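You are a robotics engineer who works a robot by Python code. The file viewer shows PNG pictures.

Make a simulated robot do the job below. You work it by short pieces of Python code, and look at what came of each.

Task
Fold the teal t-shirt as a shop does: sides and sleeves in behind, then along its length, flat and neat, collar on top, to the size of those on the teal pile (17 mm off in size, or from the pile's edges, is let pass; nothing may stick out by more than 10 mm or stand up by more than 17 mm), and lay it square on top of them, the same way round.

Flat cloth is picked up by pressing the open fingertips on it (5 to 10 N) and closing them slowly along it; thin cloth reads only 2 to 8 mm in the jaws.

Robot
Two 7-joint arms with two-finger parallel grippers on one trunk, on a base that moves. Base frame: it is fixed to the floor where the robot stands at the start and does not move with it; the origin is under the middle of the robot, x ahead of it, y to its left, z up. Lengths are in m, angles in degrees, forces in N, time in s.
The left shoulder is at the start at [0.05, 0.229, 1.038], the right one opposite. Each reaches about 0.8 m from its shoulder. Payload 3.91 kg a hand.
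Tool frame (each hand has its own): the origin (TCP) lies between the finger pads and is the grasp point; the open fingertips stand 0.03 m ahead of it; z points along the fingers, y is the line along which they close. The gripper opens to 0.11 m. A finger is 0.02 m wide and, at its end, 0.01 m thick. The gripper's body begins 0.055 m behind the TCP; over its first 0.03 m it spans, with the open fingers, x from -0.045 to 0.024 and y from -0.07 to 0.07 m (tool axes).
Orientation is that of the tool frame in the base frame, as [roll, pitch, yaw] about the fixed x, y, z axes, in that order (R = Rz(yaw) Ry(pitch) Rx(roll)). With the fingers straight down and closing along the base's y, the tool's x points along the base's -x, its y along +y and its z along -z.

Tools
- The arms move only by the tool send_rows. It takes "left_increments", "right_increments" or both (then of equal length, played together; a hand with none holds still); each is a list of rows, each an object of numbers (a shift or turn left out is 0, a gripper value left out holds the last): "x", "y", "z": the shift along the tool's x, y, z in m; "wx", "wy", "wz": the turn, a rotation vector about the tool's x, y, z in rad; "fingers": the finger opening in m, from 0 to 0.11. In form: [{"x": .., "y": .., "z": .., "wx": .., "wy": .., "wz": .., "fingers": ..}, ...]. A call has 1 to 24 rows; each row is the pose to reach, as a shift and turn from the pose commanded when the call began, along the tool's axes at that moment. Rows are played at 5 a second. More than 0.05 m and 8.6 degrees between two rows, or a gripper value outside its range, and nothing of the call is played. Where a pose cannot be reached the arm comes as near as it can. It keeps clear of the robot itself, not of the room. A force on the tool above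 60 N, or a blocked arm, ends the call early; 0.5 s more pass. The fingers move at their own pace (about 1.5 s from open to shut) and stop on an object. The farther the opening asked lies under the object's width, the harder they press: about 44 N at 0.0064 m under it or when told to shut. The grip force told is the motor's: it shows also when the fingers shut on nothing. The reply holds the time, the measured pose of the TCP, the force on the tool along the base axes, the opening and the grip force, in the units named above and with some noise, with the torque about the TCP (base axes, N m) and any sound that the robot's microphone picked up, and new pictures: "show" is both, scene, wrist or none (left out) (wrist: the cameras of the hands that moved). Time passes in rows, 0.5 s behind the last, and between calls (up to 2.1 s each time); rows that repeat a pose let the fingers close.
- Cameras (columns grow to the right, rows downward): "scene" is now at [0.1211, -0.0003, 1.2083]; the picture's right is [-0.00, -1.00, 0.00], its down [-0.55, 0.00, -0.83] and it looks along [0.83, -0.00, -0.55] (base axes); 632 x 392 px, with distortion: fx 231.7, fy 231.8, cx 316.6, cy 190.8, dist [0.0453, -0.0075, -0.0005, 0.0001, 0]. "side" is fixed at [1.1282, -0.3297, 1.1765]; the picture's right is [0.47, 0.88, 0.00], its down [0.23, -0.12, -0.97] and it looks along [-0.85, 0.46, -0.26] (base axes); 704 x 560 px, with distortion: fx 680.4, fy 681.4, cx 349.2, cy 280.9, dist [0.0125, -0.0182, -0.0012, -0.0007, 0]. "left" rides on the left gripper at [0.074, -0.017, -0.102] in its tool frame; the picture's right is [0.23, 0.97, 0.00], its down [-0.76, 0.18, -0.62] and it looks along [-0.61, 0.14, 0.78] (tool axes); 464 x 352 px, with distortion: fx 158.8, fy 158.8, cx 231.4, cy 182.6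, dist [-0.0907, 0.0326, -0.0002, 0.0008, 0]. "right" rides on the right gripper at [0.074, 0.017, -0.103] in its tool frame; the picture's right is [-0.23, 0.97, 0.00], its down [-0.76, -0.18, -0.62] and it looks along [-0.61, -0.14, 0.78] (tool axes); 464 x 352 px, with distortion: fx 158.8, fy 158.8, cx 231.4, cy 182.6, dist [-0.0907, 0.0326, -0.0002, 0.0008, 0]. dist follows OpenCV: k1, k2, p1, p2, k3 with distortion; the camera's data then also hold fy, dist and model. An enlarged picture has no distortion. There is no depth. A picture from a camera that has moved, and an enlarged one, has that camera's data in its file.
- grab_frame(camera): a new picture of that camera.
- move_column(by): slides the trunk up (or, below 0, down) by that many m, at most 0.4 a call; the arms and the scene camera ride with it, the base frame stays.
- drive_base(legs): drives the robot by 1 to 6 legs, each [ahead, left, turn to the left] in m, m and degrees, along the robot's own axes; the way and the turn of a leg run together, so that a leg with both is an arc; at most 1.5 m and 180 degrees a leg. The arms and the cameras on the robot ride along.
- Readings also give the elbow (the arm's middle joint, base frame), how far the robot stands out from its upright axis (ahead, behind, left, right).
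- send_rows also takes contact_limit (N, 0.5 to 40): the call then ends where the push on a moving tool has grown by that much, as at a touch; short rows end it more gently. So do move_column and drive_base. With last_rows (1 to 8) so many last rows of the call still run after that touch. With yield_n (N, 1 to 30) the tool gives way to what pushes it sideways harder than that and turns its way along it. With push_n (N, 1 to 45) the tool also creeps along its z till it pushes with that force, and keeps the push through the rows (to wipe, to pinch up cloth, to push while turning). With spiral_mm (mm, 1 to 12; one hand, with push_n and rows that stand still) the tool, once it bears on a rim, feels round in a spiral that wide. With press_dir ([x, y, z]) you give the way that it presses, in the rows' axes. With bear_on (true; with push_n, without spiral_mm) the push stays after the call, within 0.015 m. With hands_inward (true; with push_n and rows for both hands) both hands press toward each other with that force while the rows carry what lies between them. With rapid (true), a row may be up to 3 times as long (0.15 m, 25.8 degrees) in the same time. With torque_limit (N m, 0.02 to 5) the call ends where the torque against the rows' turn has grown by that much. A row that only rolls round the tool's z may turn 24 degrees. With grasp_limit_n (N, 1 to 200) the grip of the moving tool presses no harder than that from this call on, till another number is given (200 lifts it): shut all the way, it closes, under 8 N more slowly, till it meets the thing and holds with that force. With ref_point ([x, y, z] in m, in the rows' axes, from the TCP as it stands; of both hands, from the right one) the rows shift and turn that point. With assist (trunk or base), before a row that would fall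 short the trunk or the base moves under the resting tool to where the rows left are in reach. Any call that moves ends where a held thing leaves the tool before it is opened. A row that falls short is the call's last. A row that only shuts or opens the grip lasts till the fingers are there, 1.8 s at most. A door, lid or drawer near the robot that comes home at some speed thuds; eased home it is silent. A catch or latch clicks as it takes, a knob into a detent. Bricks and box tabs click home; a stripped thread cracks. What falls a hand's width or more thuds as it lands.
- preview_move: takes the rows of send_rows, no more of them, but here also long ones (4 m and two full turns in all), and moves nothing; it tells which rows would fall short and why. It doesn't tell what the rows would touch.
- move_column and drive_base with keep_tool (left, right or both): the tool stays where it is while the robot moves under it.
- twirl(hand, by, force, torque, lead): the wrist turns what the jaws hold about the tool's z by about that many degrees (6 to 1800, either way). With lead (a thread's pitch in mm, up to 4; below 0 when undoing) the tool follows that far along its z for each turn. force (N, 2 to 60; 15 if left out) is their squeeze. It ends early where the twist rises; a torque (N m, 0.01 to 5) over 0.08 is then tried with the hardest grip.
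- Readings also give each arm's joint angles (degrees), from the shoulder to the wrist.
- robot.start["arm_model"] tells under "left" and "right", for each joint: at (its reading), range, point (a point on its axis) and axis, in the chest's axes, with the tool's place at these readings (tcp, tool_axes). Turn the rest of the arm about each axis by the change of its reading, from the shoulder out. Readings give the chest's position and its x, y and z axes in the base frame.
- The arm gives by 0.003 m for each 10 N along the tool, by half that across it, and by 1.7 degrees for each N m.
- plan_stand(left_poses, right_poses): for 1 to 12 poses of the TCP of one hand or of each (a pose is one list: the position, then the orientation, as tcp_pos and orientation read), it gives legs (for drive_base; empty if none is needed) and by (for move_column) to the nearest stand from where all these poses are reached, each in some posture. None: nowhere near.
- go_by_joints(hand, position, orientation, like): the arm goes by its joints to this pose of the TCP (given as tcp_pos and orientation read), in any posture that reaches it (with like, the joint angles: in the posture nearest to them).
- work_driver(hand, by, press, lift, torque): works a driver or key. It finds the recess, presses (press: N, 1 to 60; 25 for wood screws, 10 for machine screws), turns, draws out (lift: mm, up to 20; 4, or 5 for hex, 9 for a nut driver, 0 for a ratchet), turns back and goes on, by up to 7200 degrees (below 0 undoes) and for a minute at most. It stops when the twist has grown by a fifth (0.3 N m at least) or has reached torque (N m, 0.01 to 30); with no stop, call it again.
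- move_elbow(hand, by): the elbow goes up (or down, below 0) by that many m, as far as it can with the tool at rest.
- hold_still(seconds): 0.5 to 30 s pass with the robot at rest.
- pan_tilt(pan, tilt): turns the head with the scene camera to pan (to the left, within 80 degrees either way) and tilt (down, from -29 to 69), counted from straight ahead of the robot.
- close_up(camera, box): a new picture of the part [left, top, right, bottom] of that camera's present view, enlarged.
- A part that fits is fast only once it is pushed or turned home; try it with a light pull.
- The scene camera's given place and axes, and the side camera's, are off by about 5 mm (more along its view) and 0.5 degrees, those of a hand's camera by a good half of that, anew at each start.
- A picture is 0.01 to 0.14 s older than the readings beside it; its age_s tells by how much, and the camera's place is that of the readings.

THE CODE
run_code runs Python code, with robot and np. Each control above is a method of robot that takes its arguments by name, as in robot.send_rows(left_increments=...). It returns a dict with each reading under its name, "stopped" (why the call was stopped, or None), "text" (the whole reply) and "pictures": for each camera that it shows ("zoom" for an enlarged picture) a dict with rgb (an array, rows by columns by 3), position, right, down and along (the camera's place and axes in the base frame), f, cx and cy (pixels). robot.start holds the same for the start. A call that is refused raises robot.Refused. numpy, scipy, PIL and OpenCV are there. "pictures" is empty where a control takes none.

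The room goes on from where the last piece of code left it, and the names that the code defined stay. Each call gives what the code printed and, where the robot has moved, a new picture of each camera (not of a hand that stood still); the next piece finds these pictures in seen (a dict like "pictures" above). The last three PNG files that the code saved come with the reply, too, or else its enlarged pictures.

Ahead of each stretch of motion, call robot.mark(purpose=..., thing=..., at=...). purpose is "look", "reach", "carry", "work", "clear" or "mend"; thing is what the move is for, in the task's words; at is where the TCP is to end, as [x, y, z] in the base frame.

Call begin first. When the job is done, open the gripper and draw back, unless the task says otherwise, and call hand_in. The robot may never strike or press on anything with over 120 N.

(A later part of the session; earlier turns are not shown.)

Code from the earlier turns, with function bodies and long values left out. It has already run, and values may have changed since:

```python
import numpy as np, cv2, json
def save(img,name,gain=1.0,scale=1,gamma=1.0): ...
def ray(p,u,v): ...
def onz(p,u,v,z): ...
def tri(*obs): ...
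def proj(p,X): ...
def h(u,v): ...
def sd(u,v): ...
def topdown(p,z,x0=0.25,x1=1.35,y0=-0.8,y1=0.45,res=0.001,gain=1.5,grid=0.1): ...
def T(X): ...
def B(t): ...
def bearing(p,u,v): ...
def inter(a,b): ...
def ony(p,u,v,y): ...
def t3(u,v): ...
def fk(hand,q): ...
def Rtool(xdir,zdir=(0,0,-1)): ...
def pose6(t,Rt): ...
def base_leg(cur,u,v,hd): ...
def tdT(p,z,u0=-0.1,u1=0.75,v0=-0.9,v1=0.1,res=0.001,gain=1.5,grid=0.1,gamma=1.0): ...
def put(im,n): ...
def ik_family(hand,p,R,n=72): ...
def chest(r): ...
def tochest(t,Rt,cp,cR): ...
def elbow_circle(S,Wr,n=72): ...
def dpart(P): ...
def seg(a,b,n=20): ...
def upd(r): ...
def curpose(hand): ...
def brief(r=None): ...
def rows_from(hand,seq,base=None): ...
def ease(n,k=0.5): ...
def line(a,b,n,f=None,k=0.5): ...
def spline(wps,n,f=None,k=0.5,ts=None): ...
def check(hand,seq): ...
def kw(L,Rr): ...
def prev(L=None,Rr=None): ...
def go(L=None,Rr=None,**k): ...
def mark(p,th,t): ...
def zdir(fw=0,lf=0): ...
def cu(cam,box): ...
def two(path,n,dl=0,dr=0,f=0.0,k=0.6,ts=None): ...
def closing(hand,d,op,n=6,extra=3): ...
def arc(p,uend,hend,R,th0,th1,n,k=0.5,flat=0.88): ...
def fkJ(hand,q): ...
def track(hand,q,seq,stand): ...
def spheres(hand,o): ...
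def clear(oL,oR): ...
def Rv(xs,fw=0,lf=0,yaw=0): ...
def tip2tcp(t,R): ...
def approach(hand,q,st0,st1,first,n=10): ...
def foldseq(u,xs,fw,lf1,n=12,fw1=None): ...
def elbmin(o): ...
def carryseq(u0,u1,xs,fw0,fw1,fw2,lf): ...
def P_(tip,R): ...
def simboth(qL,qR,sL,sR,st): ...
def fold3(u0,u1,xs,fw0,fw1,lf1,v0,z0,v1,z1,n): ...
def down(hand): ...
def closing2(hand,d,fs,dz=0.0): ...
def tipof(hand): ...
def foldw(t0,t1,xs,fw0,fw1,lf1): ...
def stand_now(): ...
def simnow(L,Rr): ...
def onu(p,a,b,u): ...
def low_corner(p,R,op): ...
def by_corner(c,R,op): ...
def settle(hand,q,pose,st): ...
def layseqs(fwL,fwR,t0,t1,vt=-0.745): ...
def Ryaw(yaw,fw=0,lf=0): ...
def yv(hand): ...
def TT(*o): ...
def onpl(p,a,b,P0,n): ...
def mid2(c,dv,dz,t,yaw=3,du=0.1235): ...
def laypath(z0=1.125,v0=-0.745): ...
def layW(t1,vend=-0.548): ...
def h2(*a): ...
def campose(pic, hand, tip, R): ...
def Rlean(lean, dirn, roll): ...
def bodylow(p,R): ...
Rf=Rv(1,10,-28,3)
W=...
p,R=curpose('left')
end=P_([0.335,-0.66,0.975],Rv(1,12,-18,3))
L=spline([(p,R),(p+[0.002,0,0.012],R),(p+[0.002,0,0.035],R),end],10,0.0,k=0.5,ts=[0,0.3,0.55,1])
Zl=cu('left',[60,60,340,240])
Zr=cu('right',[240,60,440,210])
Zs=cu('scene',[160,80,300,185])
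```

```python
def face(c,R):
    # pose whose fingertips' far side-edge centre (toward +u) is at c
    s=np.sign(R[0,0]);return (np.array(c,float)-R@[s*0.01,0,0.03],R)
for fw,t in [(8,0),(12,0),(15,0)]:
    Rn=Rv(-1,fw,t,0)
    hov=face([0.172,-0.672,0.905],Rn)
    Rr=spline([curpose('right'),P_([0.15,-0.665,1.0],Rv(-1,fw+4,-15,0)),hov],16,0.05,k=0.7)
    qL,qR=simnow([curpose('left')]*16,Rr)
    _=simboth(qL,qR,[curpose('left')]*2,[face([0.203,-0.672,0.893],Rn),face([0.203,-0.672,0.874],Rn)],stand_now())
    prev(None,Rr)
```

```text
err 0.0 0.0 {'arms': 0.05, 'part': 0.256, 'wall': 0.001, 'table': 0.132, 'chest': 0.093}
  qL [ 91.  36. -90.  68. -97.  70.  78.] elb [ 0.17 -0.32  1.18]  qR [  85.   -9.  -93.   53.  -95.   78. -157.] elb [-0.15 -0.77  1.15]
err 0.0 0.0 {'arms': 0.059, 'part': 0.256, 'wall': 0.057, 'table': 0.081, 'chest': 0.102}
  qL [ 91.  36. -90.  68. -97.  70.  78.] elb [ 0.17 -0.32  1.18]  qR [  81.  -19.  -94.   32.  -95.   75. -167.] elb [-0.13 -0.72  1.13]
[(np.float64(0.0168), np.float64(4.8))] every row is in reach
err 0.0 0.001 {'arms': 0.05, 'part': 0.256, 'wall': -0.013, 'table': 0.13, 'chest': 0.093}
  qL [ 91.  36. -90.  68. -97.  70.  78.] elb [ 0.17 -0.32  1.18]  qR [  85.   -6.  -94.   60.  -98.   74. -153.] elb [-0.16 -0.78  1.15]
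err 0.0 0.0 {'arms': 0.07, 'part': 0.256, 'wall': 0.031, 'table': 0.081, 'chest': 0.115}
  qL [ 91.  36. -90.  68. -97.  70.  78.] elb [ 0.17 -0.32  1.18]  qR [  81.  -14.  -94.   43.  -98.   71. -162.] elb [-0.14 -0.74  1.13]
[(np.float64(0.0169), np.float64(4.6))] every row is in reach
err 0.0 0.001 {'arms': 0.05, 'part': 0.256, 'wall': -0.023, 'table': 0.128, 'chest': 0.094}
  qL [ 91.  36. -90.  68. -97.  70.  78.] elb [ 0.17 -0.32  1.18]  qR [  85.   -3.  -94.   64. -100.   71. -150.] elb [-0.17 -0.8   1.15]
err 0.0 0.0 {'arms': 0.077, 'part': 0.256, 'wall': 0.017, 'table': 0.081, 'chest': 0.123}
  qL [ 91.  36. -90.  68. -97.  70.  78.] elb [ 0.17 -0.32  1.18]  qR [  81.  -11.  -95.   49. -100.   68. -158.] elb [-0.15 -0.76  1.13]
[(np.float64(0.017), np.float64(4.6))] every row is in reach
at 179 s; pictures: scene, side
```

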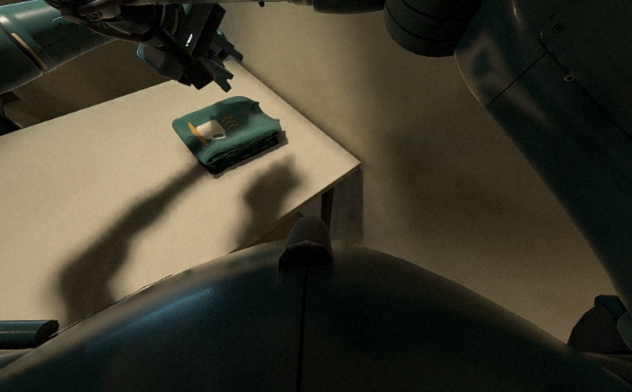

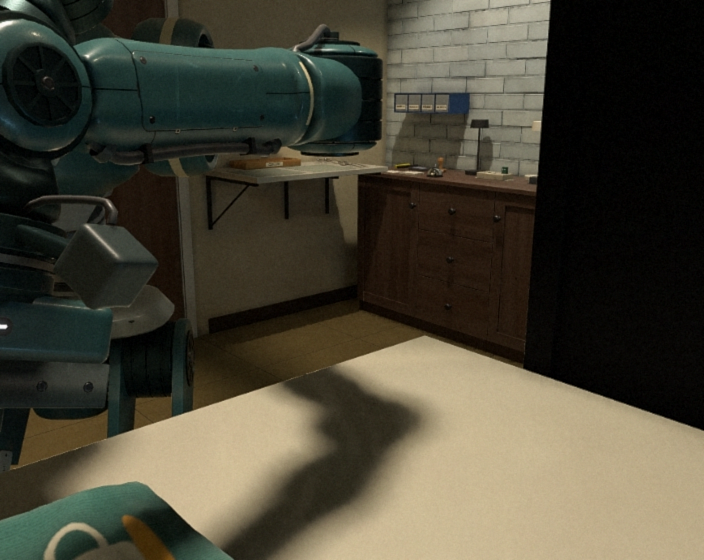

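```python
for fw,t,vv,yw in [(4,0,-0.675,0),(6,0,-0.675,0),(8,-5,-0.68,0),(10,-6,-0.68,0),(12,-8,-0.68,0),(12,-10,-0.685,0),(16,-12,-0.685,0)]:
    print(fw,t)
    Rn=Rv(-1,fw,t,yw)
    hov=face([0.178,vv,0.905],Rn)
    Rr=spline([curpose('right'),P_([0.168,-0.66,1.0],Rv(-1,fw+2,-20,0)),hov],16,0.05,k=0.7)
    qL,qR=simnow([curpose('left')]*16,Rr)
    _=simboth(qL,qR,[curpose('left')]*2,[face([0.203,vv,0.893],Rn),face([0.203,vv,0.874],Rn)],stand_now())
```

```text
4 0
err 0.0 0.001 {'arms': 0.046, 'part': 0.256, 'wall': 0.035, 'table': 0.112, 'chest': 0.091}
  qL [ 91.  36. -90.  68. -97.  70.  78.] elb [ 0.17 -0.32  1.18]  qR [  85.  -14.  -92.   42.  -93.   82. -163.] elb [-0.14 -0.74  1.15]
err 0.0 0.03 {'arms': 0.074, 'part': 0.256, 'wall': 0.035, 'table': 0.083, 'chest': 0.115}
  qL [ 91.  36. -90.  68. -97.  70.  78.] elb [ 0.17 -0.32  1.18]  qR [  84.  -14.  -99.   40.  -89.   77. -163.] elb [-0.14 -0.74  1.14]
6 0
err 0.0 0.0 {'arms': 0.047, 'part': 0.256, 'wall': 0.024, 'table': 0.112, 'chest': 0.091}
  qL [ 91.  36. -90.  68. -97.  70.  78.] elb [ 0.17 -0.32  1.18]  qR [  85.  -12.  -93.   46.  -94.   80. -161.] elb [-0.14 -0.75  1.15]
err 0.0 0.002 {'arms': 0.054, 'part': 0.256, 'wall': 0.074, 'table': 0.08, 'chest': 0.096}
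  qL [ 91.  36. -90.  68. -97.  70.  78.] elb [ 0.17 -0.32  1.18]  qR [  82.  -22.  -95.   27.  -93.   77. -171.] elb [-0.13 -0.7   1.13]
8 -5
err 0.0 0.0 {'arms': 0.047, 'part': 0.256, 'wall': 0.02, 'table': 0.127, 'chest': 0.092}
  qL [ 91.  36. -90.  68. -97.  70.  78.] elb [ 0.17 -0.32  1.18]  qR [  86.  -11.  -95.   51.  -98.   79. -157.] elb [-0.15 -0.76  1.15]
err 0.0 0.0 {'arms': 0.056, 'part': 0.256, 'wall': 0.061, 'table': 0.081, 'chest': 0.1}
  qL [ 91.  36. -90.  68. -97.  70.  78.] elb [ 0.17 -0.32  1.18]  qR [  82.  -20.  -96.   33.  -98.   75. -165.] elb [-0.13 -0.71  1.13]
10 -6
err 0.0 0.0 {'arms': 0.048, 'part': 0.256, 'wall': 0.013, 'table': 0.125, 'chest': 0.092}
  qL [ 91.  36. -90.  68. -97.  70.  78.] elb [ 0.17 -0.32  1.18]  qR [  86.  -10.  -96.   54.  -99.   77. -154.] elb [-0.15 -0.76  1.15]
err 0.0 0.0 {'arms': 0.062, 'part': 0.256, 'wall': 0.049, 'table': 0.081, 'chest': 0.106}
  qL [ 91.  36. -90.  68. -97.  70.  78.] elb [ 0.17 -0.32  1.18]  qR [  82.  -18.  -97.   39. -100.   74. -162.] elb [-0.13 -0.72  1.13]
12 -8
err 0.0 0.0 {'arms': 0.048, 'part': 0.256, 'wall': 0.008, 'table': 0.122, 'chest': 0.092}
  qL [ 91.  36. -90.  68. -97.  70.  78.] elb [ 0.17 -0.32  1.18]  qR [  87.   -9.  -97.   58. -102.   76. -151.] elb [-0.15 -0.77  1.15]
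err 0.0 0.0 {'arms': 0.067, 'part': 0.256, 'wall': 0.04, 'table': 0.08, 'chest': 0.111}
  qL [ 91.  36. -90.  68. -97.  70.  78.] elb [ 0.17 -0.32  1.18]  qR [  83.  -16.  -99.   43. -102.   72. -158.] elb [-0.14 -0.73  1.13]
12 -10
err 0.0 0.0 {'arms': 0.048, 'part': 0.256, 'wall': 0.01, 'table': 0.12, 'chest': 0.092}
  qL [ 91.  36. -90.  68. -97.  70.  78.] elb [ 0.17 -0.32  1.18]  qR [  87.   -9.  -98.   58. -103.   76. -151.] elb [-0.15 -0.77  1.16]
err 0.0 0.0 {'arms': 0.067, 'part': 0.256, 'wall': 0.041, 'table': 0.079, 'chest': 0.11}
  qL [ 91.  36. -90.  68. -97.  70.  78.] elb [ 0.17 -0.32  1.18]  qR [  83.  -16. -100.   43. -103.   72. -157.] elb [-0.14 -0.73  1.14]
16 -12
err 0.0 0.0 {'arms': 0.048, 'part': 0.256, 'wall': -0.001, 'table': 0.115, 'chest': 0.092}
  qL [ 91.  36. -90.  68. -97.  70.  78.] elb [ 0.17 -0.32  1.18]  qR [  88.   -7. -100.   64. -107.   73. -146.] elb [-0.16 -0.78  1.16]
err 0.0 0.0 {'arms': 0.077, 'part': 0.256, 'wall': 0.027, 'table': 0.078, 'chest': 0.118}
  qL [ 91.  36. -90.  68. -97.  70.  78.] elb [ 0.17 -0.32  1.18]  qR [  84.  -13. -101.   51. -107.   69. -152.] elb [-0.14 -0.75  1.14]
at 179 s; pictures: none, as the robot has not moved
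```

```python
Rn=Rv(1,8,-4,0)
for tip,fw,t in [([0.06,-0.70,1.17],20,-45),([0.05,-0.72,1.18],25,-40),([0.03,-0.72,1.20],25,-35),([0.08,-0.72,1.25],35,-40),([0.10,-0.72,1.30],45,-45),([0.05,-0.70,1.28],40,-45)]:
    print(tip,fw,t)
    park=P_(tip,Rv(-1,fw,t,0))
    Rr=line(curpose('right'),park,10,0.024,k=0.7);Rr+=[Rr[-1]]*8
    hov=face([0.172,-0.675,0.905],Rn)
    L=spline([curpose('left'),P_([0.29,-0.665,0.965],Rv(1,11,-14,2)),P_([0.185,-0.672,0.945],Rv(1,9,-6,0)),hov],18,0.04,k=0.7,ts=[0,0.35,0.75,1])
    qL,qR=simnow(L,Rr)
_=simboth(qL,qR,[face([0.203,-0.675,0.893],Rn),face([0.203,-0.675,0.874],Rn)],[Rr[-1]]*2,stand_now())
```

```text
[0.06, -0.7, 1.17] 20 -45
err 0.001 0.001 {'arms': 0.053, 'part': 0.256, 'wall': -0.005, 'table': 0.128, 'chest': 0.094}
  qL [  88.   27.  -97.   87. -100.   80.  102.] elb [ 0.16 -0.36  1.16]  qR [ 121.   -0.  -93.   95. -103.  105. -140.] elb [-0.21 -0.78  1.33]
[0.05, -0.72, 1.18] 25 -40
err 0.001 0.0 {'arms': 0.054, 'part': 0.256, 'wall': -0.041, 'table': 0.128, 'chest': 0.095}
  qL [  88.   27.  -97.   87. -100.   80.  102.] elb [ 0.16 -0.36  1.16]  qR [ 121.    9.  -91.  101. -104.  100. -140.] elb [-0.24 -0.82  1.33]
[0.03, -0.72, 1.2] 25 -35
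err 0.001 0.001 {'arms': 0.056, 'part': 0.256, 'wall': -0.055, 'table': 0.128, 'chest': 0.096}
  qL [  88.   27.  -97.   87. -100.   80.  102.] elb [ 0.16 -0.36  1.16]  qR [ 122.   13.  -86.  103.  -99.  101. -141.] elb [-0.26 -0.83  1.34]
[0.08, -0.72, 1.25] 35 -40
err 0.001 0.0 {'arms': 0.054, 'part': 0.256, 'wall': -0.04, 'table': 0.128, 'chest': 0.095}
  qL [  88.   27.  -97.   87. -100.   80.  102.] elb [ 0.16 -0.36  1.16]  qR [ 125.   10.  -87.   96. -106.   94. -149.] elb [-0.26 -0.82  1.35]
[0.1, -0.72, 1.3] 45 -45
err 0.001 0.001 {'arms': 0.055, 'part': 0.256, 'wall': -0.04, 'table': 0.128, 'chest': 0.095}
  qL [  88.   27.  -97.   87. -100.   80.  102.] elb [ 0.16 -0.36  1.16]  qR [ 127.   12.  -86.   95. -112.   87. -154.] elb [-0.27 -0.82  1.36]
[0.05, -0.7, 1.28] 40 -45
err 0.001 0.0 {'arms': 0.056, 'part': 0.256, 'wall': -0.039, 'table': 0.128, 'chest': 0.096}
  qL [  88.   27.  -97.   87. -100.   80.  102.] elb [ 0.16 -0.36  1.16]  qR [ 129.   13.  -84.  104. -107.   96. -147.] elb [-0.28 -0.82  1.37]
err 0.0 0.0 {'arms': 0.194, 'part': 0.302, 'wall': -0.039, 'table': 0.097, 'chest': 0.165}
  qL [  85.   27.  -98.   80. -101.   76.   96.] elb [ 0.16 -0.36  1.15]  qR [ 129.   13.  -84.  104. -107.   96. -147.] elb [-0.28 -0.82  1.37]
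at 179 s; pictures: none, as the robot has not moved
```

```python
for tip,fw,t in [([0.18,-0.66,1.22],28,-42),([0.20,-0.67,1.27],35,-45),([0.16,-0.66,1.25],28,-42),([0.22,-0.66,1.30],45,-45),([0.15,-0.64,1.25],25,-42),([0.17,-0.66,1.30],35,-45)]:
    print(tip,fw,t)
    park=P_(tip,Rv(-1,fw,t,0))
    Rr=line(curpose('right'),park,10,0.024,k=0.7);Rr+=[Rr[-1]]*8
    qL,qR=simnow(L,Rr)
```

```text
[0.18, -0.66, 1.22] 28 -42
err 0.001 0.0 {'arms': 0.031, 'part': 0.256, 'wall': 0.075, 'table': 0.128, 'chest': 0.091}
  qL [  88.   27.  -97.   87. -100.   80.  102.] elb [ 0.16 -0.36  1.16]  qR [ 122.  -17.  -92.   60. -107.   94. -157.] elb [-0.17 -0.7   1.33]
[0.2, -0.67, 1.27] 35 -45
err 0.001 0.001 {'arms': 0.048, 'part': 0.256, 'wall': 0.075, 'table': 0.128, 'chest': 0.092}
  qL [  88.   27.  -97.   87. -100.   80.  102.] elb [ 0.16 -0.36  1.16]  qR [ 125.  -16.  -91.   57. -110.   88. -163.] elb [-0.18 -0.7   1.34]
[0.16, -0.66, 1.25] 28 -42
err 0.001 0.001 {'arms': 0.049, 'part': 0.256, 'wall': 0.068, 'table': 0.128, 'chest': 0.092}
  qL [  88.   27.  -97.   87. -100.   80.  102.] elb [ 0.16 -0.36  1.16]  qR [ 125.  -14.  -89.   63. -106.   96. -157.] elb [-0.18 -0.71  1.34]
[0.22, -0.66, 1.3] 45 -45
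err 0.001 0.0 {'arms': 0.048, 'part': 0.256, 'wall': 0.067, 'table': 0.128, 'chest': 0.092}
  qL [  88.   27.  -97.   87. -100.   80.  102.] elb [ 0.16 -0.36  1.16]  qR [ 125.  -14.  -89.   59. -113.   80. -163.] elb [-0.18 -0.71  1.34]
[0.15, -0.64, 1.25] 25 -42
err 0.001 0.001 {'arms': 0.049, 'part': 0.256, 'wall': 0.082, 'table': 0.128, 'chest': 0.091}
  qL [  88.   27.  -97.   87. -100.   80.  102.] elb [ 0.16 -0.36  1.16]  qR [ 126.  -18.  -88.   60. -104.  100. -157.] elb [-0.18 -0.69  1.34]
[0.17, -0.66, 1.3] 35 -45
err 0.001 0.0 {'arms': 0.05, 'part': 0.256, 'wall': 0.069, 'table': 0.128, 'chest': 0.092}
  qL [  88.   27.  -97.   87. -100.   80.  102.] elb [ 0.16 -0.36  1.16]  qR [ 128.  -13.  -88.   62. -108.   92. -162.] elb [-0.19 -0.71  1.36]
at 179 s; pictures: none, as the robot has not moved
```

```python
Rn=Rv(1,7,-1,0)
park=P_([0.16,-0.66,1.26],Rv(-1,28,-42,0))
Rr=line(curpose('right'),park,9,0.024,k=0.7);Rr+=[Rr[-1]]*7
hov=face([0.172,-0.675,0.903],Rn)
L=spline([curpose('left'),P_([0.28,-0.665,0.968],Rv(1,11,-13,2)),P_([0.172,-0.673,0.943],Rv(1,8,-4,0)),hov],16,0.04,k=0.7,ts=[0,0.35,0.75,1])
qL,qR=simnow(L,Rr);prev(L,Rr)
mark('mend','near edge of the folded teal t-shirt',hov[0])
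r=go(L,Rr)
Zl=cu('left',[60,20,400,240]);Zs=cu('scene',[170,90,310,195])
save(Zs['rgb'],'a.png',gain=2.2,scale=2);save(Zl['rgb'],'b.png',gain=1.4,scale=2)
put(tdT(Zl,0.905,0.14,0.42,-0.78,-0.50,0.0003,1.5,0.02),'c.png')
print(T(Zl['position']))
```

```text
err 0.0 0.001 {'arms': 0.049, 'part': 0.256, 'wall': 0.071, 'table': 0.129, 'chest': 0.092}
  qL [ 88.  25. -97.  83. -98.  82. 100.] elb [ 0.16 -0.37  1.16]  qR [ 126.  -15.  -89.   61. -105.   97. -159.] elb [-0.18 -0.71  1.35]
[(np.float64(0.0296), np.float64(2.1)), (np.float64(0.0248), np.float64(1.2))] every row is in reach
t 182.5 stopped None base [-0.315 -0.419] -39.5 chest z 1.1725 out [0.58, 0.3, 0.4, 0.3]
  left [ 0.158  -0.6736  0.932 ] z [ 0.12 -0.02 -0.99] x [0.99 0.   0.12] F [0.5 0.3 0.7] gap 0.04 0.0 elb [ 0.16  -0.373  1.162] [88.5, 25.0, -97.2, 83.8, -97.6, 82.0, 99.5]
  right [ 0.1455 -0.6419  1.2794] z [ 0.47 -0.6  -0.65] x [-0.88 -0.31 -0.35] F [-1.  -1.  -0.7] gap 0.0239 0.1 elb [-0.182 -0.703  1.347] [126.3, -14.9, -89.4, 61.1, -104.3, 96.5, -158.6]
  > left joints allow a turn about the tool's z of: [270.0, -70.0]
  > right joints allow a turn about the tool's z of: [340.0, -10.0]
[ 0.21945781 -0.65474154  1.043     ]
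at 182 s; pictures: scene, right, left, side, a.png, b.png, c.png
```

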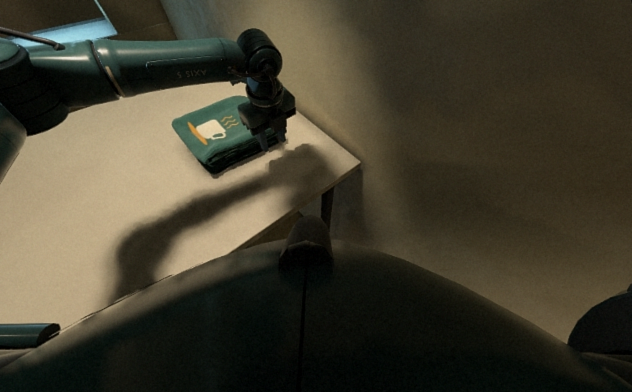

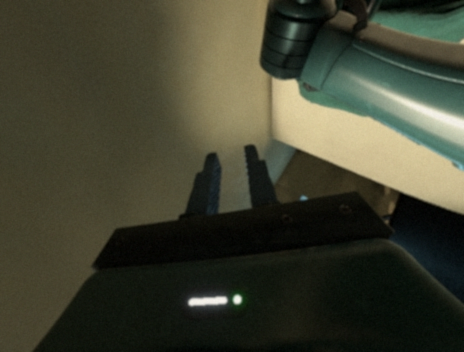

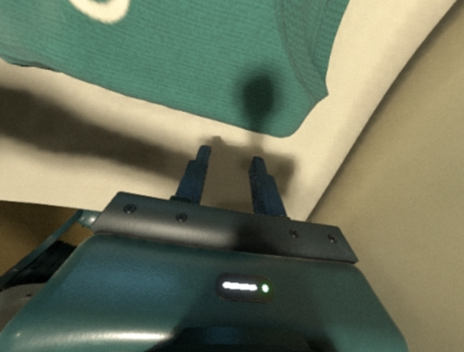

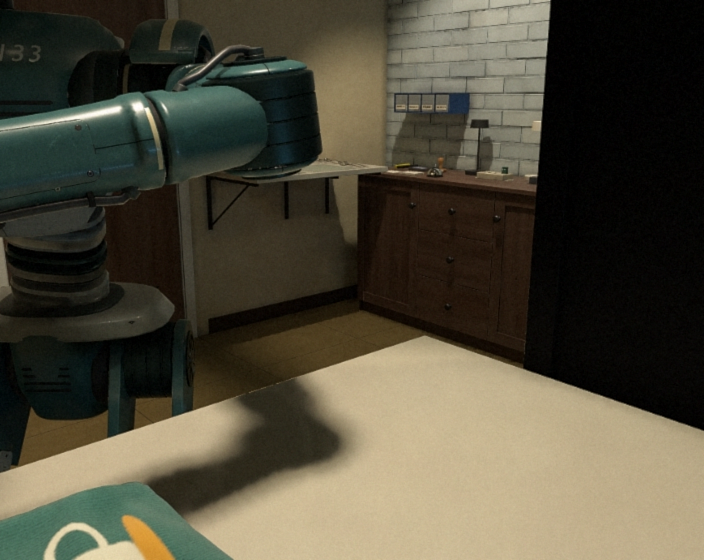

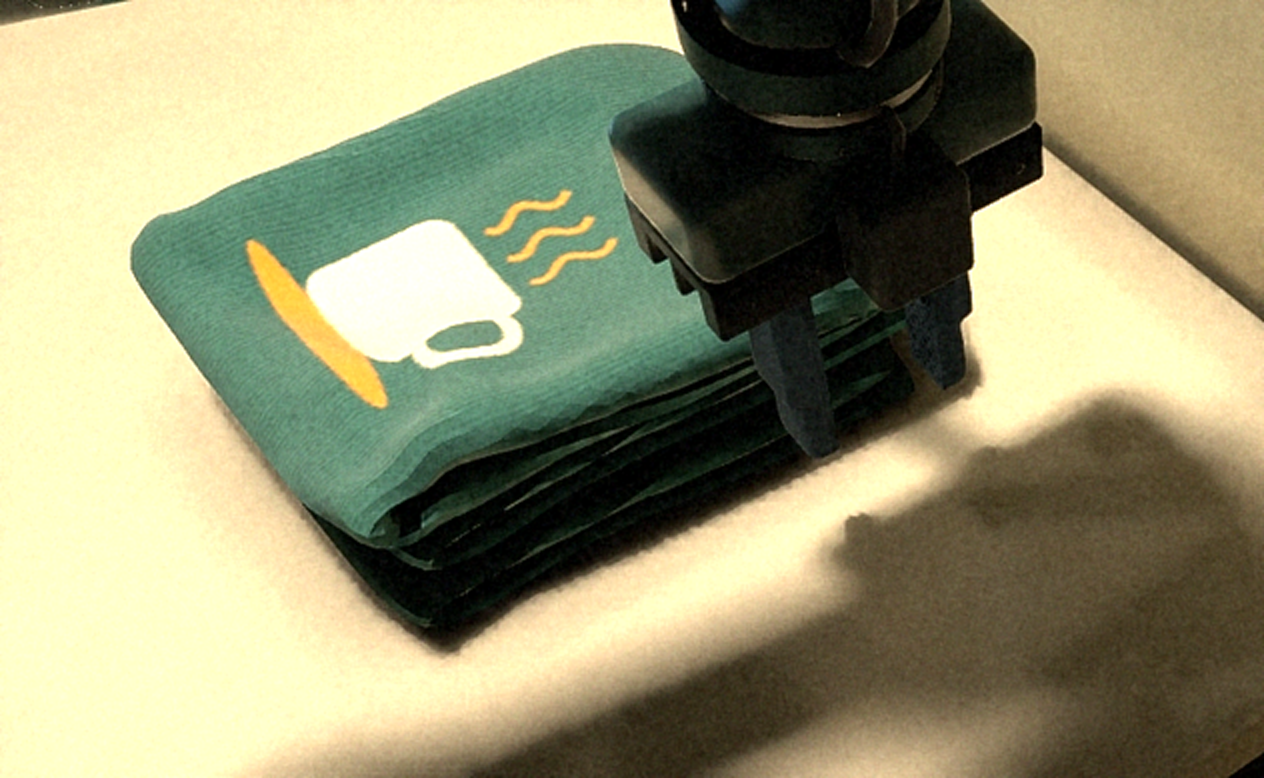

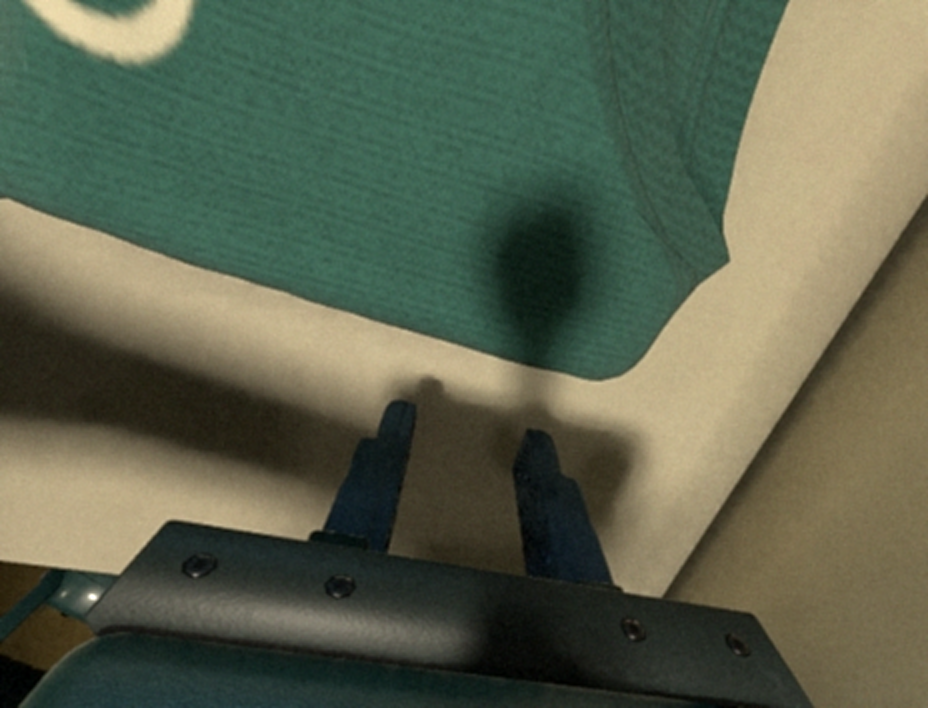

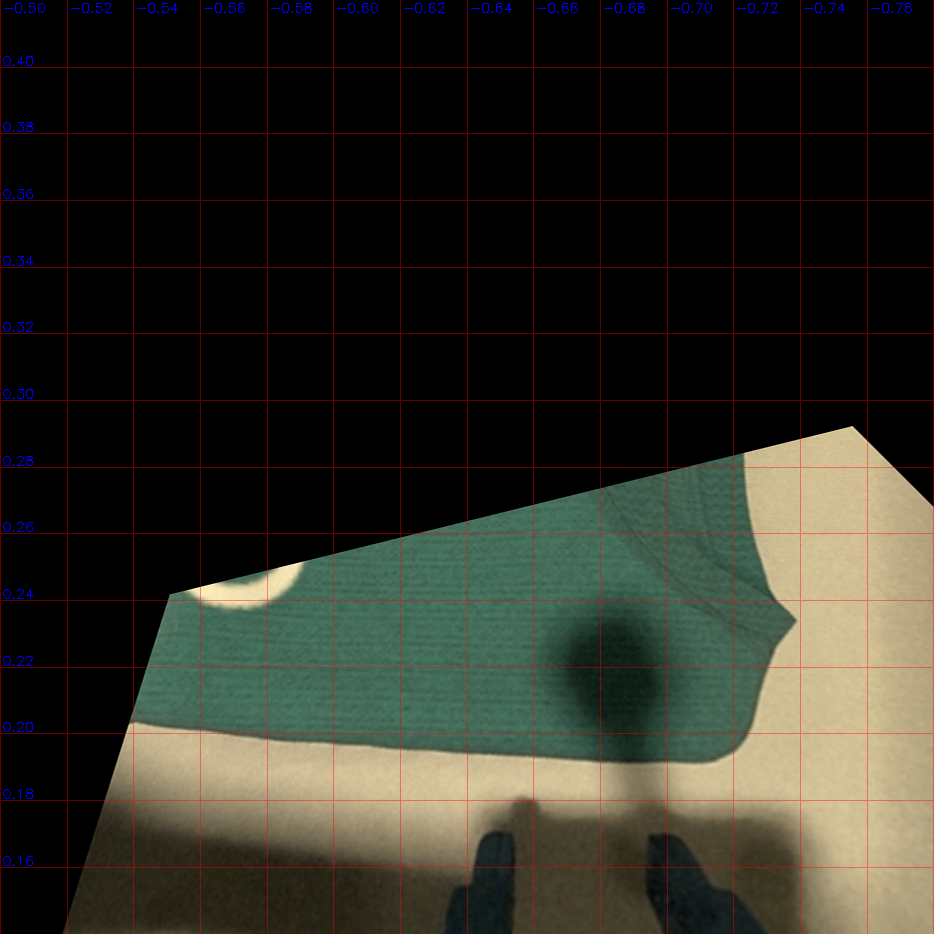

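```python
W=[curpose('left')]+[face([u,-0.677,z],Rn) for u,z in [(0.189,0.900),(0.209,0.896),(0.2085,0.888),(0.2055,0.877)]]
L=spline(W,14,0.04,k=0.2,ts=[0,0.25,0.58,0.76,1])
r=go(L,contact_limit=5.0)
Zl=cu('left',[60,20,400,240]);Zs=cu('scene',[190,100,300,185])
save(Zs['rgb'],'a.png',gain=2.4,scale=2);save(Zl['rgb'],'b.png',gain=1.4,scale=2)
put(tdT(Zl,0.905,0.16,0.34,-0.78,-0.50,0.0003,1.5,0.02),'c.png')
```

```text
t 185.7 stopped None base [-0.315 -0.419] -39.5 chest z 1.1724 out [0.61, 0.3, 0.4, 0.3]
  left [ 0.1919 -0.6769  0.9057] z [ 0.13 -0.01 -0.99] x [0.99 0.   0.13] F [0.5 0.1 0.7] gap 0.04 0.2 elb [ 0.158 -0.379  1.148] [85.8, 23.9, -98.0, 75.5, -98.7, 79.2, 93.1]
  right [ 0.1456 -0.642   1.2793] z [ 0.47 -0.6  -0.65] x [-0.88 -0.31 -0.35] F [-1.1 -1.1 -0.6] gap 0.0239 0.1 elb [-0.182 -0.703  1.347] [126.3, -14.9, -89.4, 61.1, -104.3, 96.5, -158.6]
  > left joints allow a turn about the tool's z of: [260.0, -80.0]
at 186 s; pictures: scene, left, side, a.png, b.png, c.png
```

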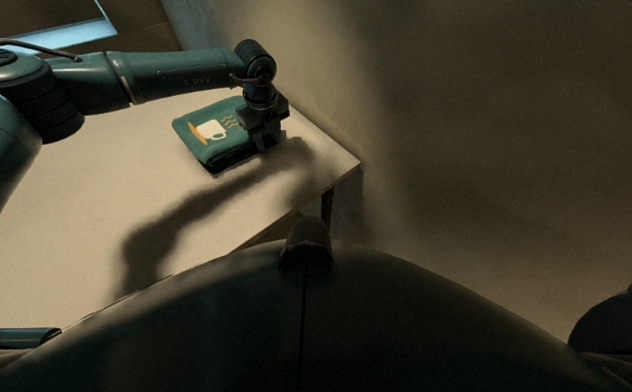

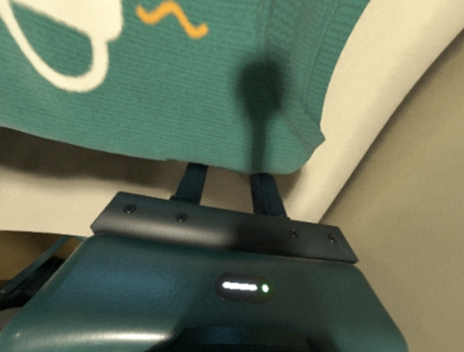

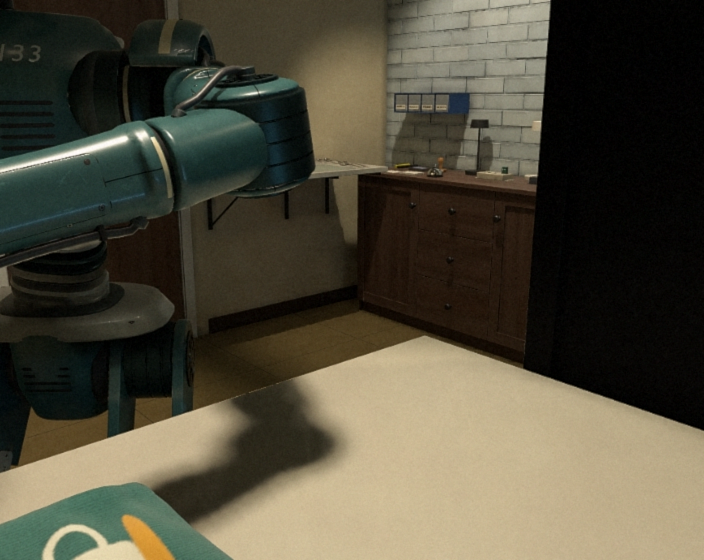

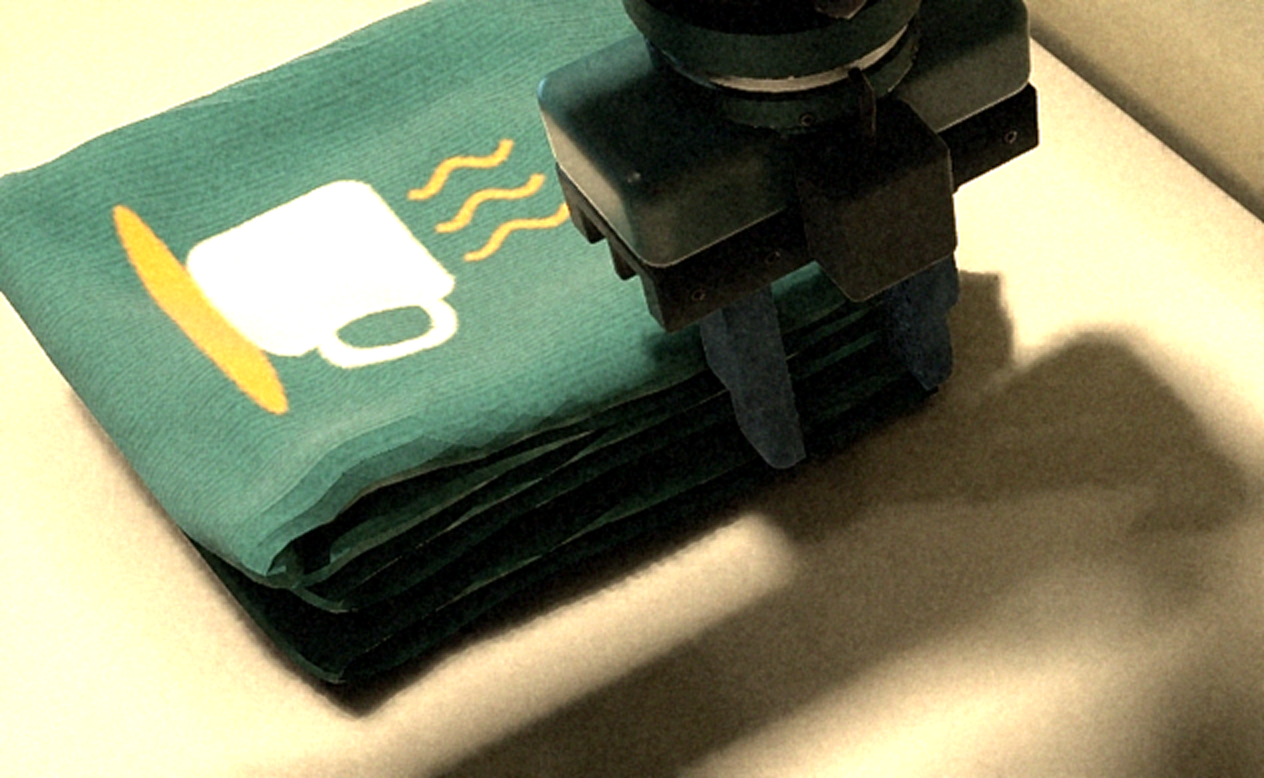

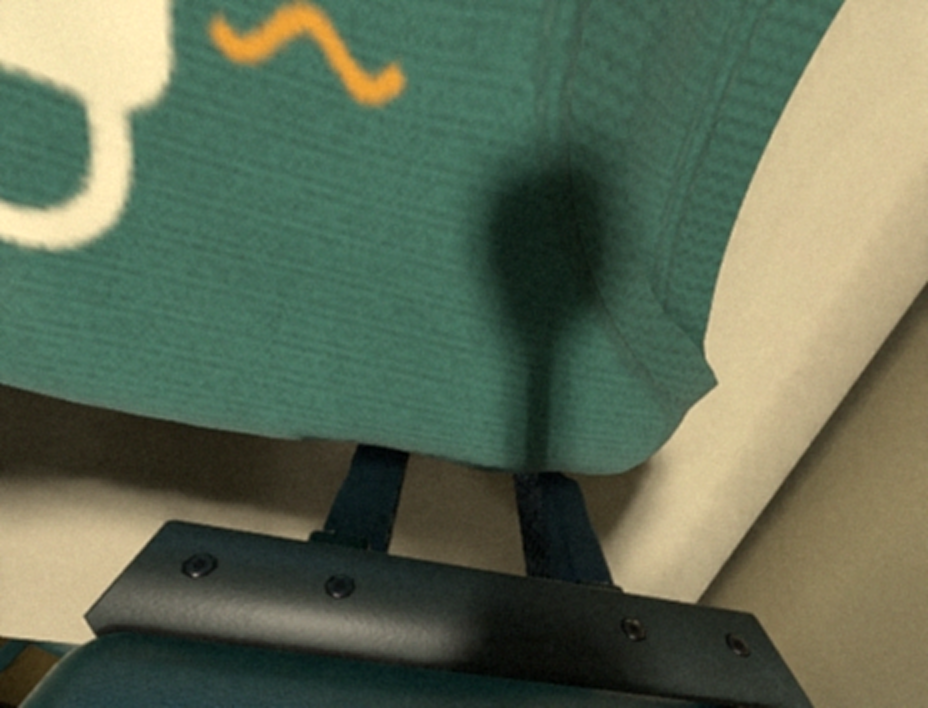

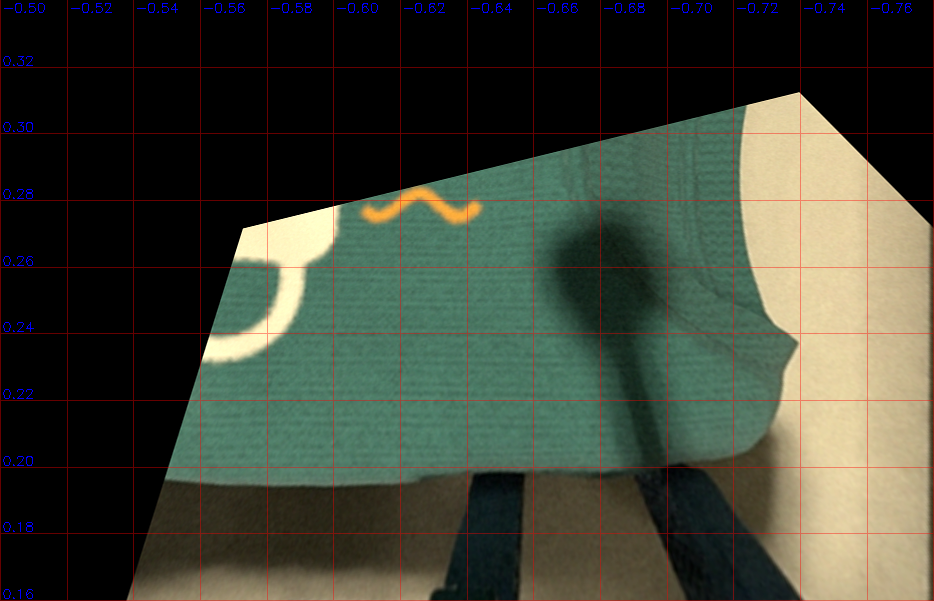

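```python
W=[curpose('left'),face([0.188,-0.677,0.880],Rn),face([0.178,-0.677,0.905],Rn),face([0.19,-0.68,0.945],Rn),P_([0.235,-0.685,0.985],Rv(1,10,-6,0))]
L=spline(W,14,0.04,k=0.5,ts=[0,0.22,0.42,0.68,1])
L=[(p,R,0.04 if i<7 else 0.0) for i,(p,R,f) in enumerate(L)]
qL,qR=simnow(L,[curpose('right')]*14)
r=go(L)
Zl=cu('left',[60,0,400,230]);Zs=cu('scene',[160,80,300,185])
save(Zs['rgb'],'a.png',gain=2.2,scale=2)
Pn=robot.grab_frame(camera='left')['pictures']['left']
put(tdT(Pn,0.905,0.16,0.44,-0.78,-0.48,0.0003,1.3,0.02),'c.png');print(T(Zl['position']))
```

```text
err 0.0 0.0 {'arms': 0.056, 'part': 0.303, 'wall': 0.074, 'table': 0.104, 'chest': 0.105}
  qL [ 95.  27. -93.  74. -95.  84.  88.] elb [ 0.16 -0.36  1.2 ]  qR [ 126.  -15.  -89.   61. -104.   96. -159.] elb [-0.18 -0.7   1.35]
t 189.0 stopped None base [-0.315 -0.419] -39.5 chest z 1.1724 out [0.63, 0.3, 0.41, 0.3]
  left [ 0.2309 -0.6822  1.0142] z [ 0.17 -0.1  -0.98] x [0.99 0.02 0.17] F [ 0.4 -0.2  0.3] gap 0.0 34.0 elb [ 0.161 -0.365  1.194] [94.5, 26.6, -92.2, 73.7, -95.4, 84.6, 87.5]
  right [ 0.1456 -0.642   1.2793] z [ 0.47 -0.6  -0.65] x [-0.88 -0.31 -0.35] F [-1.  -1.  -0.9] gap 0.0239 0.1 elb [-0.182 -0.703  1.347] [126.3, -14.9, -89.4, 61.1, -104.3, 96.5, -158.6]
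  > left joints allow a turn about the tool's z of: [260.0, -80.0]
[ 0.2869028  -0.65372984  1.1259    ]
at 189 s; pictures: scene, left, side, a.png, c.png
```

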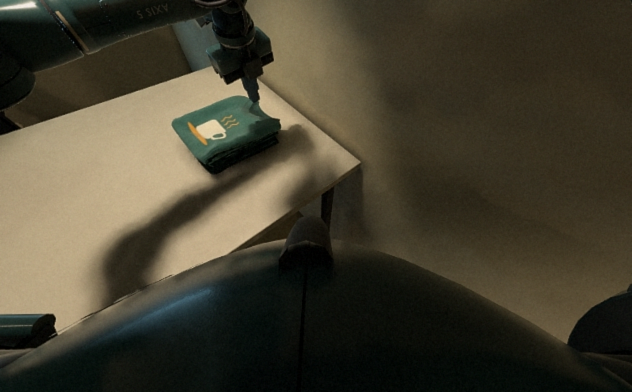

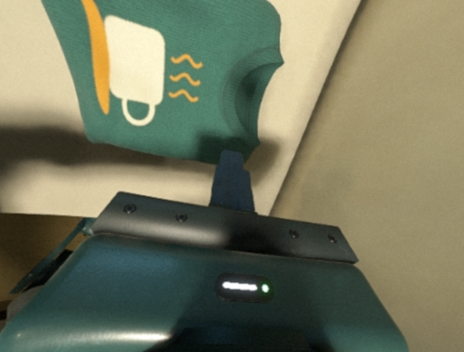

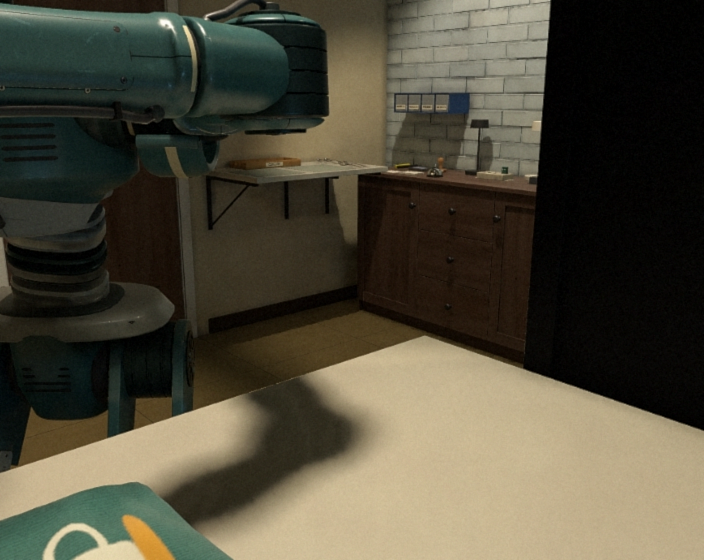

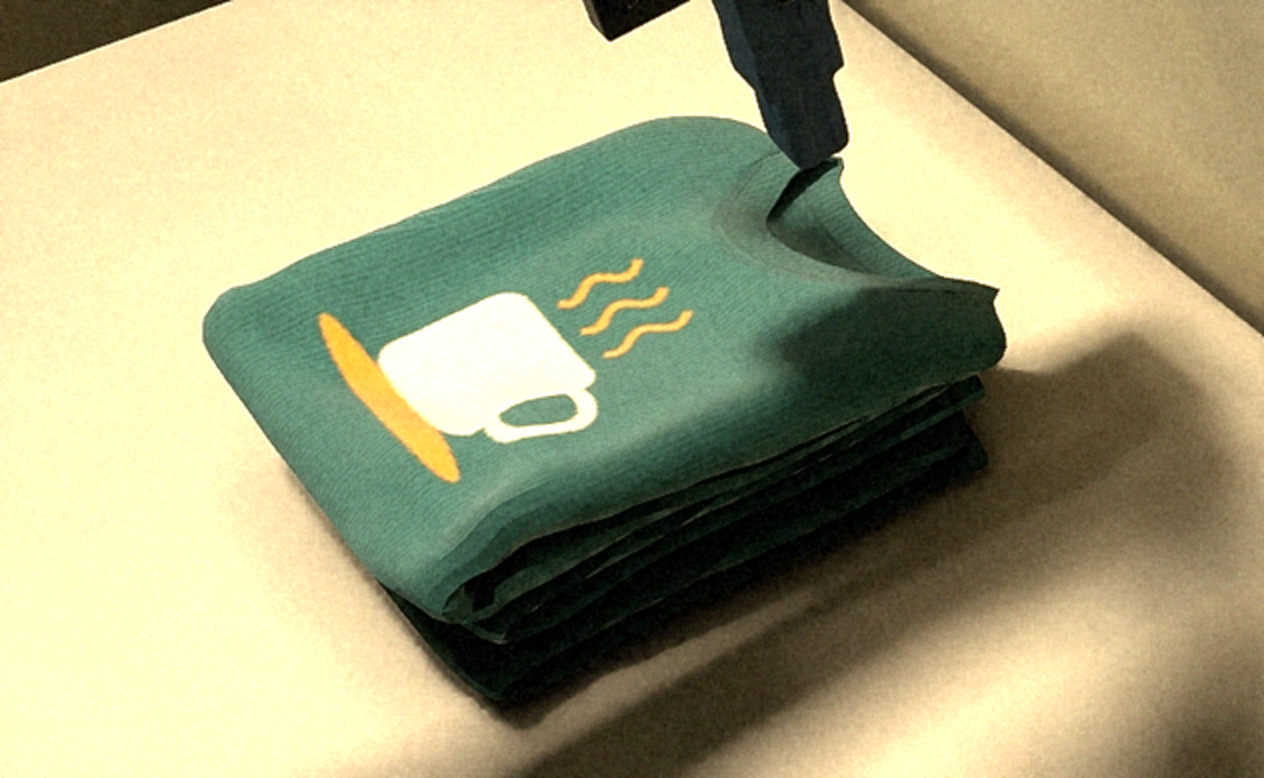

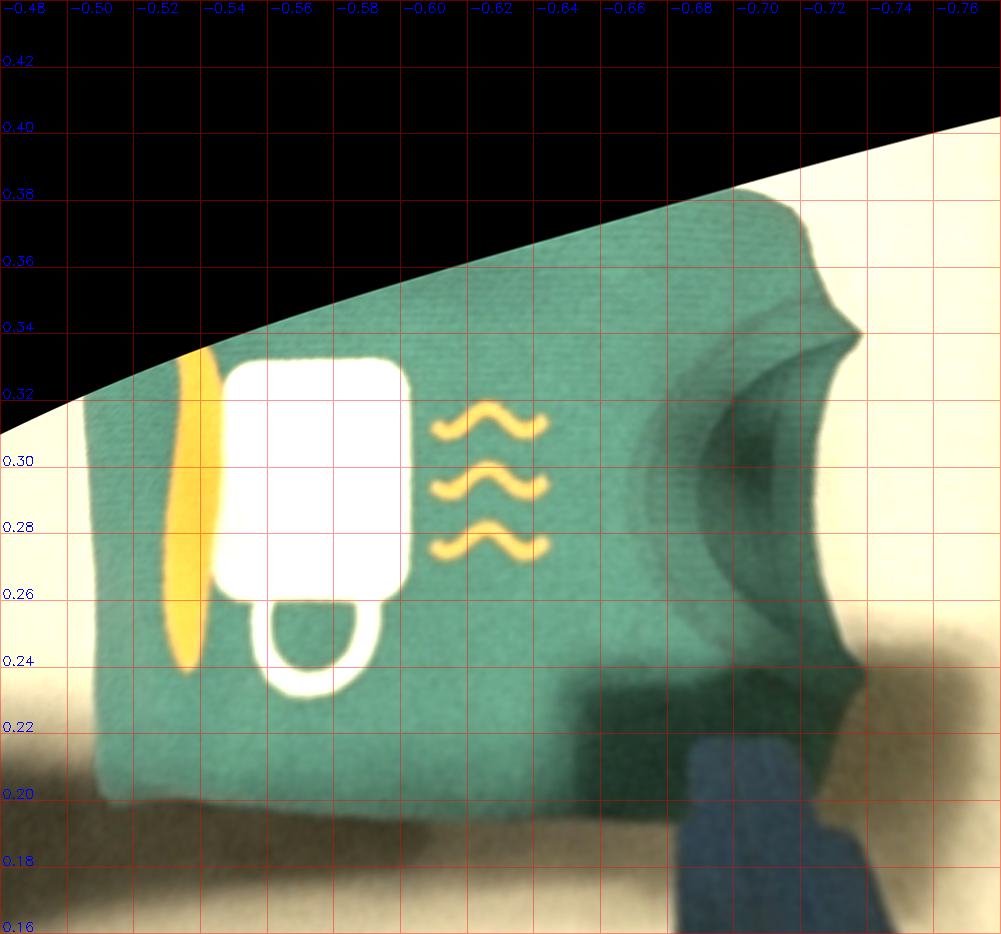

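```python
Rc=Rv(1,8,-27,3)
hov=by_corner([0.334,-0.720,0.915],Rc,0.0)
L=spline([curpose('left'),by_corner([0.305,-0.712,0.945],Rv(1,9,-20,2),0.0),hov],10,0.0,k=0.7)
qL,qR=simnow(L,[curpose('right')]*10)
_=simboth(qL,qR,[by_corner(c,Rc,0.0) for c in([0.334,-0.72,0.885],[0.356,-0.714,0.885])],[curpose('right')]*2,stand_now())
print(bodylow(*by_corner([0.334,-0.72,0.885],Rc,0.0)))
prev(L)
```

```text
err 0.001 0.001 {'arms': 0.062, 'part': 0.304, 'wall': 0.074, 'table': 0.077, 'chest': 0.105}
  qL [ 82.  25. -85.  49. -93.  59.  68.] elb [ 0.16 -0.37  1.14]  qR [ 126.  -15.  -89.   61. -104.   96. -159.] elb [-0.18 -0.7   1.35]
err 0.0 0.001 {'arms': 0.158, 'part': 0.311, 'wall': 0.074, 'table': 0.047, 'chest': 0.105}
  qL [ 79.  22. -84.  39. -91.  57.  59.] elb [ 0.15 -0.39  1.12]  qR [ 126.  -15.  -89.   61. -104.   96. -159.] elb [-0.18 -0.7   1.35]
[ 0.2828925  -0.63309303  0.92841893]
[(np.float64(0.0183), np.float64(2.9))] every row is in reach
at 189 s; pictures: scene, side
```

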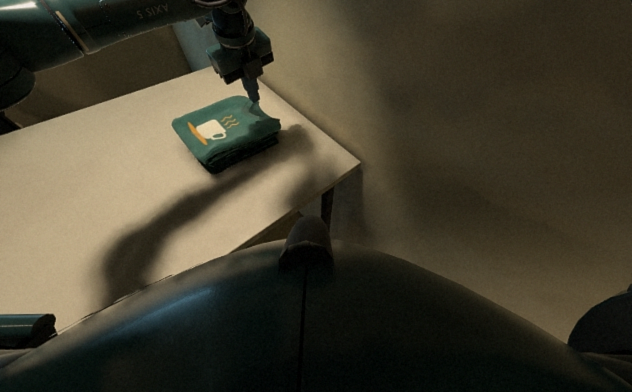

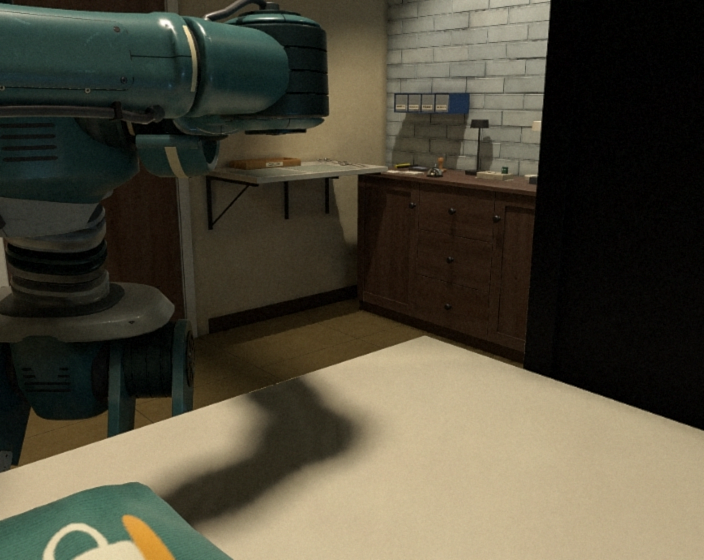

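```python
hov=by_corner([0.338,-0.720,0.915],Rc,0.0)
L=spline([curpose('left'),by_corner([0.307,-0.712,0.945],Rv(1,9,-20,2),0.0),hov],9,0.0,k=0.7)
mark('mend','collar of the folded teal t-shirt',by_corner([0.356,-0.714,0.888],Rc,0.0)[0])
r=go(L)
L=line(curpose('left'),by_corner([0.338,-0.720,0.876],Rc,0.0),12,0.0,k=0.0)
r=go(L,contact_limit=2.0)
print(low_corner(*curpose('left'),0.0).round(4))
Zl=cu('left',[60,60,340,240]);Zs=cu('scene',[160,80,300,185])
save(Zs['rgb'],'a.png',gain=2.2,scale=2);save(Zl['rgb'],'b.png',gain=1.5,scale=2)
put(tdT(Zl,0.90,0.30,0.44,-0.78,-0.56,0.0002,1.6,0.02),'c.png');print(T(Zl['position']))
```

```text
t 191.3 stopped None base [-0.315 -0.419] -39.5 chest z 1.1725 out [0.72, 0.3, 0.4, 0.3]
  left [ 0.3427 -0.7145  0.9472] z [ 0.17 -0.44 -0.88] x [0.98 0.12 0.13] F [0.7 0.2 0.6] gap 0.0 34.4 elb [ 0.158 -0.373  1.134] [82.1, 24.8, -84.8, 48.4, -93.4, 58.8, 67.4]
  right [ 0.1455 -0.642   1.2794] z [ 0.47 -0.6  -0.65] x [-0.88 -0.31 -0.35] F [-1.  -1.  -0.7] gap 0.0239 0.1 elb [-0.182 -0.703  1.347] [126.3, -14.9, -89.4, 61.1, -104.3, 96.5, -158.6]
  > left joints allow a turn about the tool's z of: [240.0, -100.0]
t 193.3 stopped stopped in row 8 (left hand): the force on the tool changed by as much as was asked; the commanded pose now lies on the row's line, as far along as the tool got base [-0.315 -0.419] -39.5 chest z 1.1724 out [0.72, 0.3, 0.4, 0.3]
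  left [ 0.3431 -0.7138  0.9287] z [ 0.16 -0.44 -0.88] x [0.99 0.12 0.13] F [ 0.5 -0.1  1.2] gap 0.0 33.6 elb [ 0.156 -0.375  1.125] [80.3, 24.2, -84.7, 46.9, -93.3, 57.0, 65.9]
  right [ 0.1453 -0.6419  1.2794] z [ 0.47 -0.6  -0.65] x [-0.88 -0.31 -0.35] F [-1.1 -0.9 -0.6] gap 0.0239 0.0 elb [-0.182 -0.703  1.347] [126.3, -14.9, -89.4, 61.1, -104.3, 96.5, -158.6]
  > left joints allow a turn about the tool's z of: [230.0, -100.0]
  > stopped in row 8 (left hand): the force on the tool changed by as much as was asked; the commanded pose now lies on the row's line, as far along as the tool got
[ 0.3377 -0.7194  0.8964]
[ 0.39862221 -0.64488773  1.0212    ]
at 193 s; pictures: scene, left, side, a.png, b.png, c.png
```

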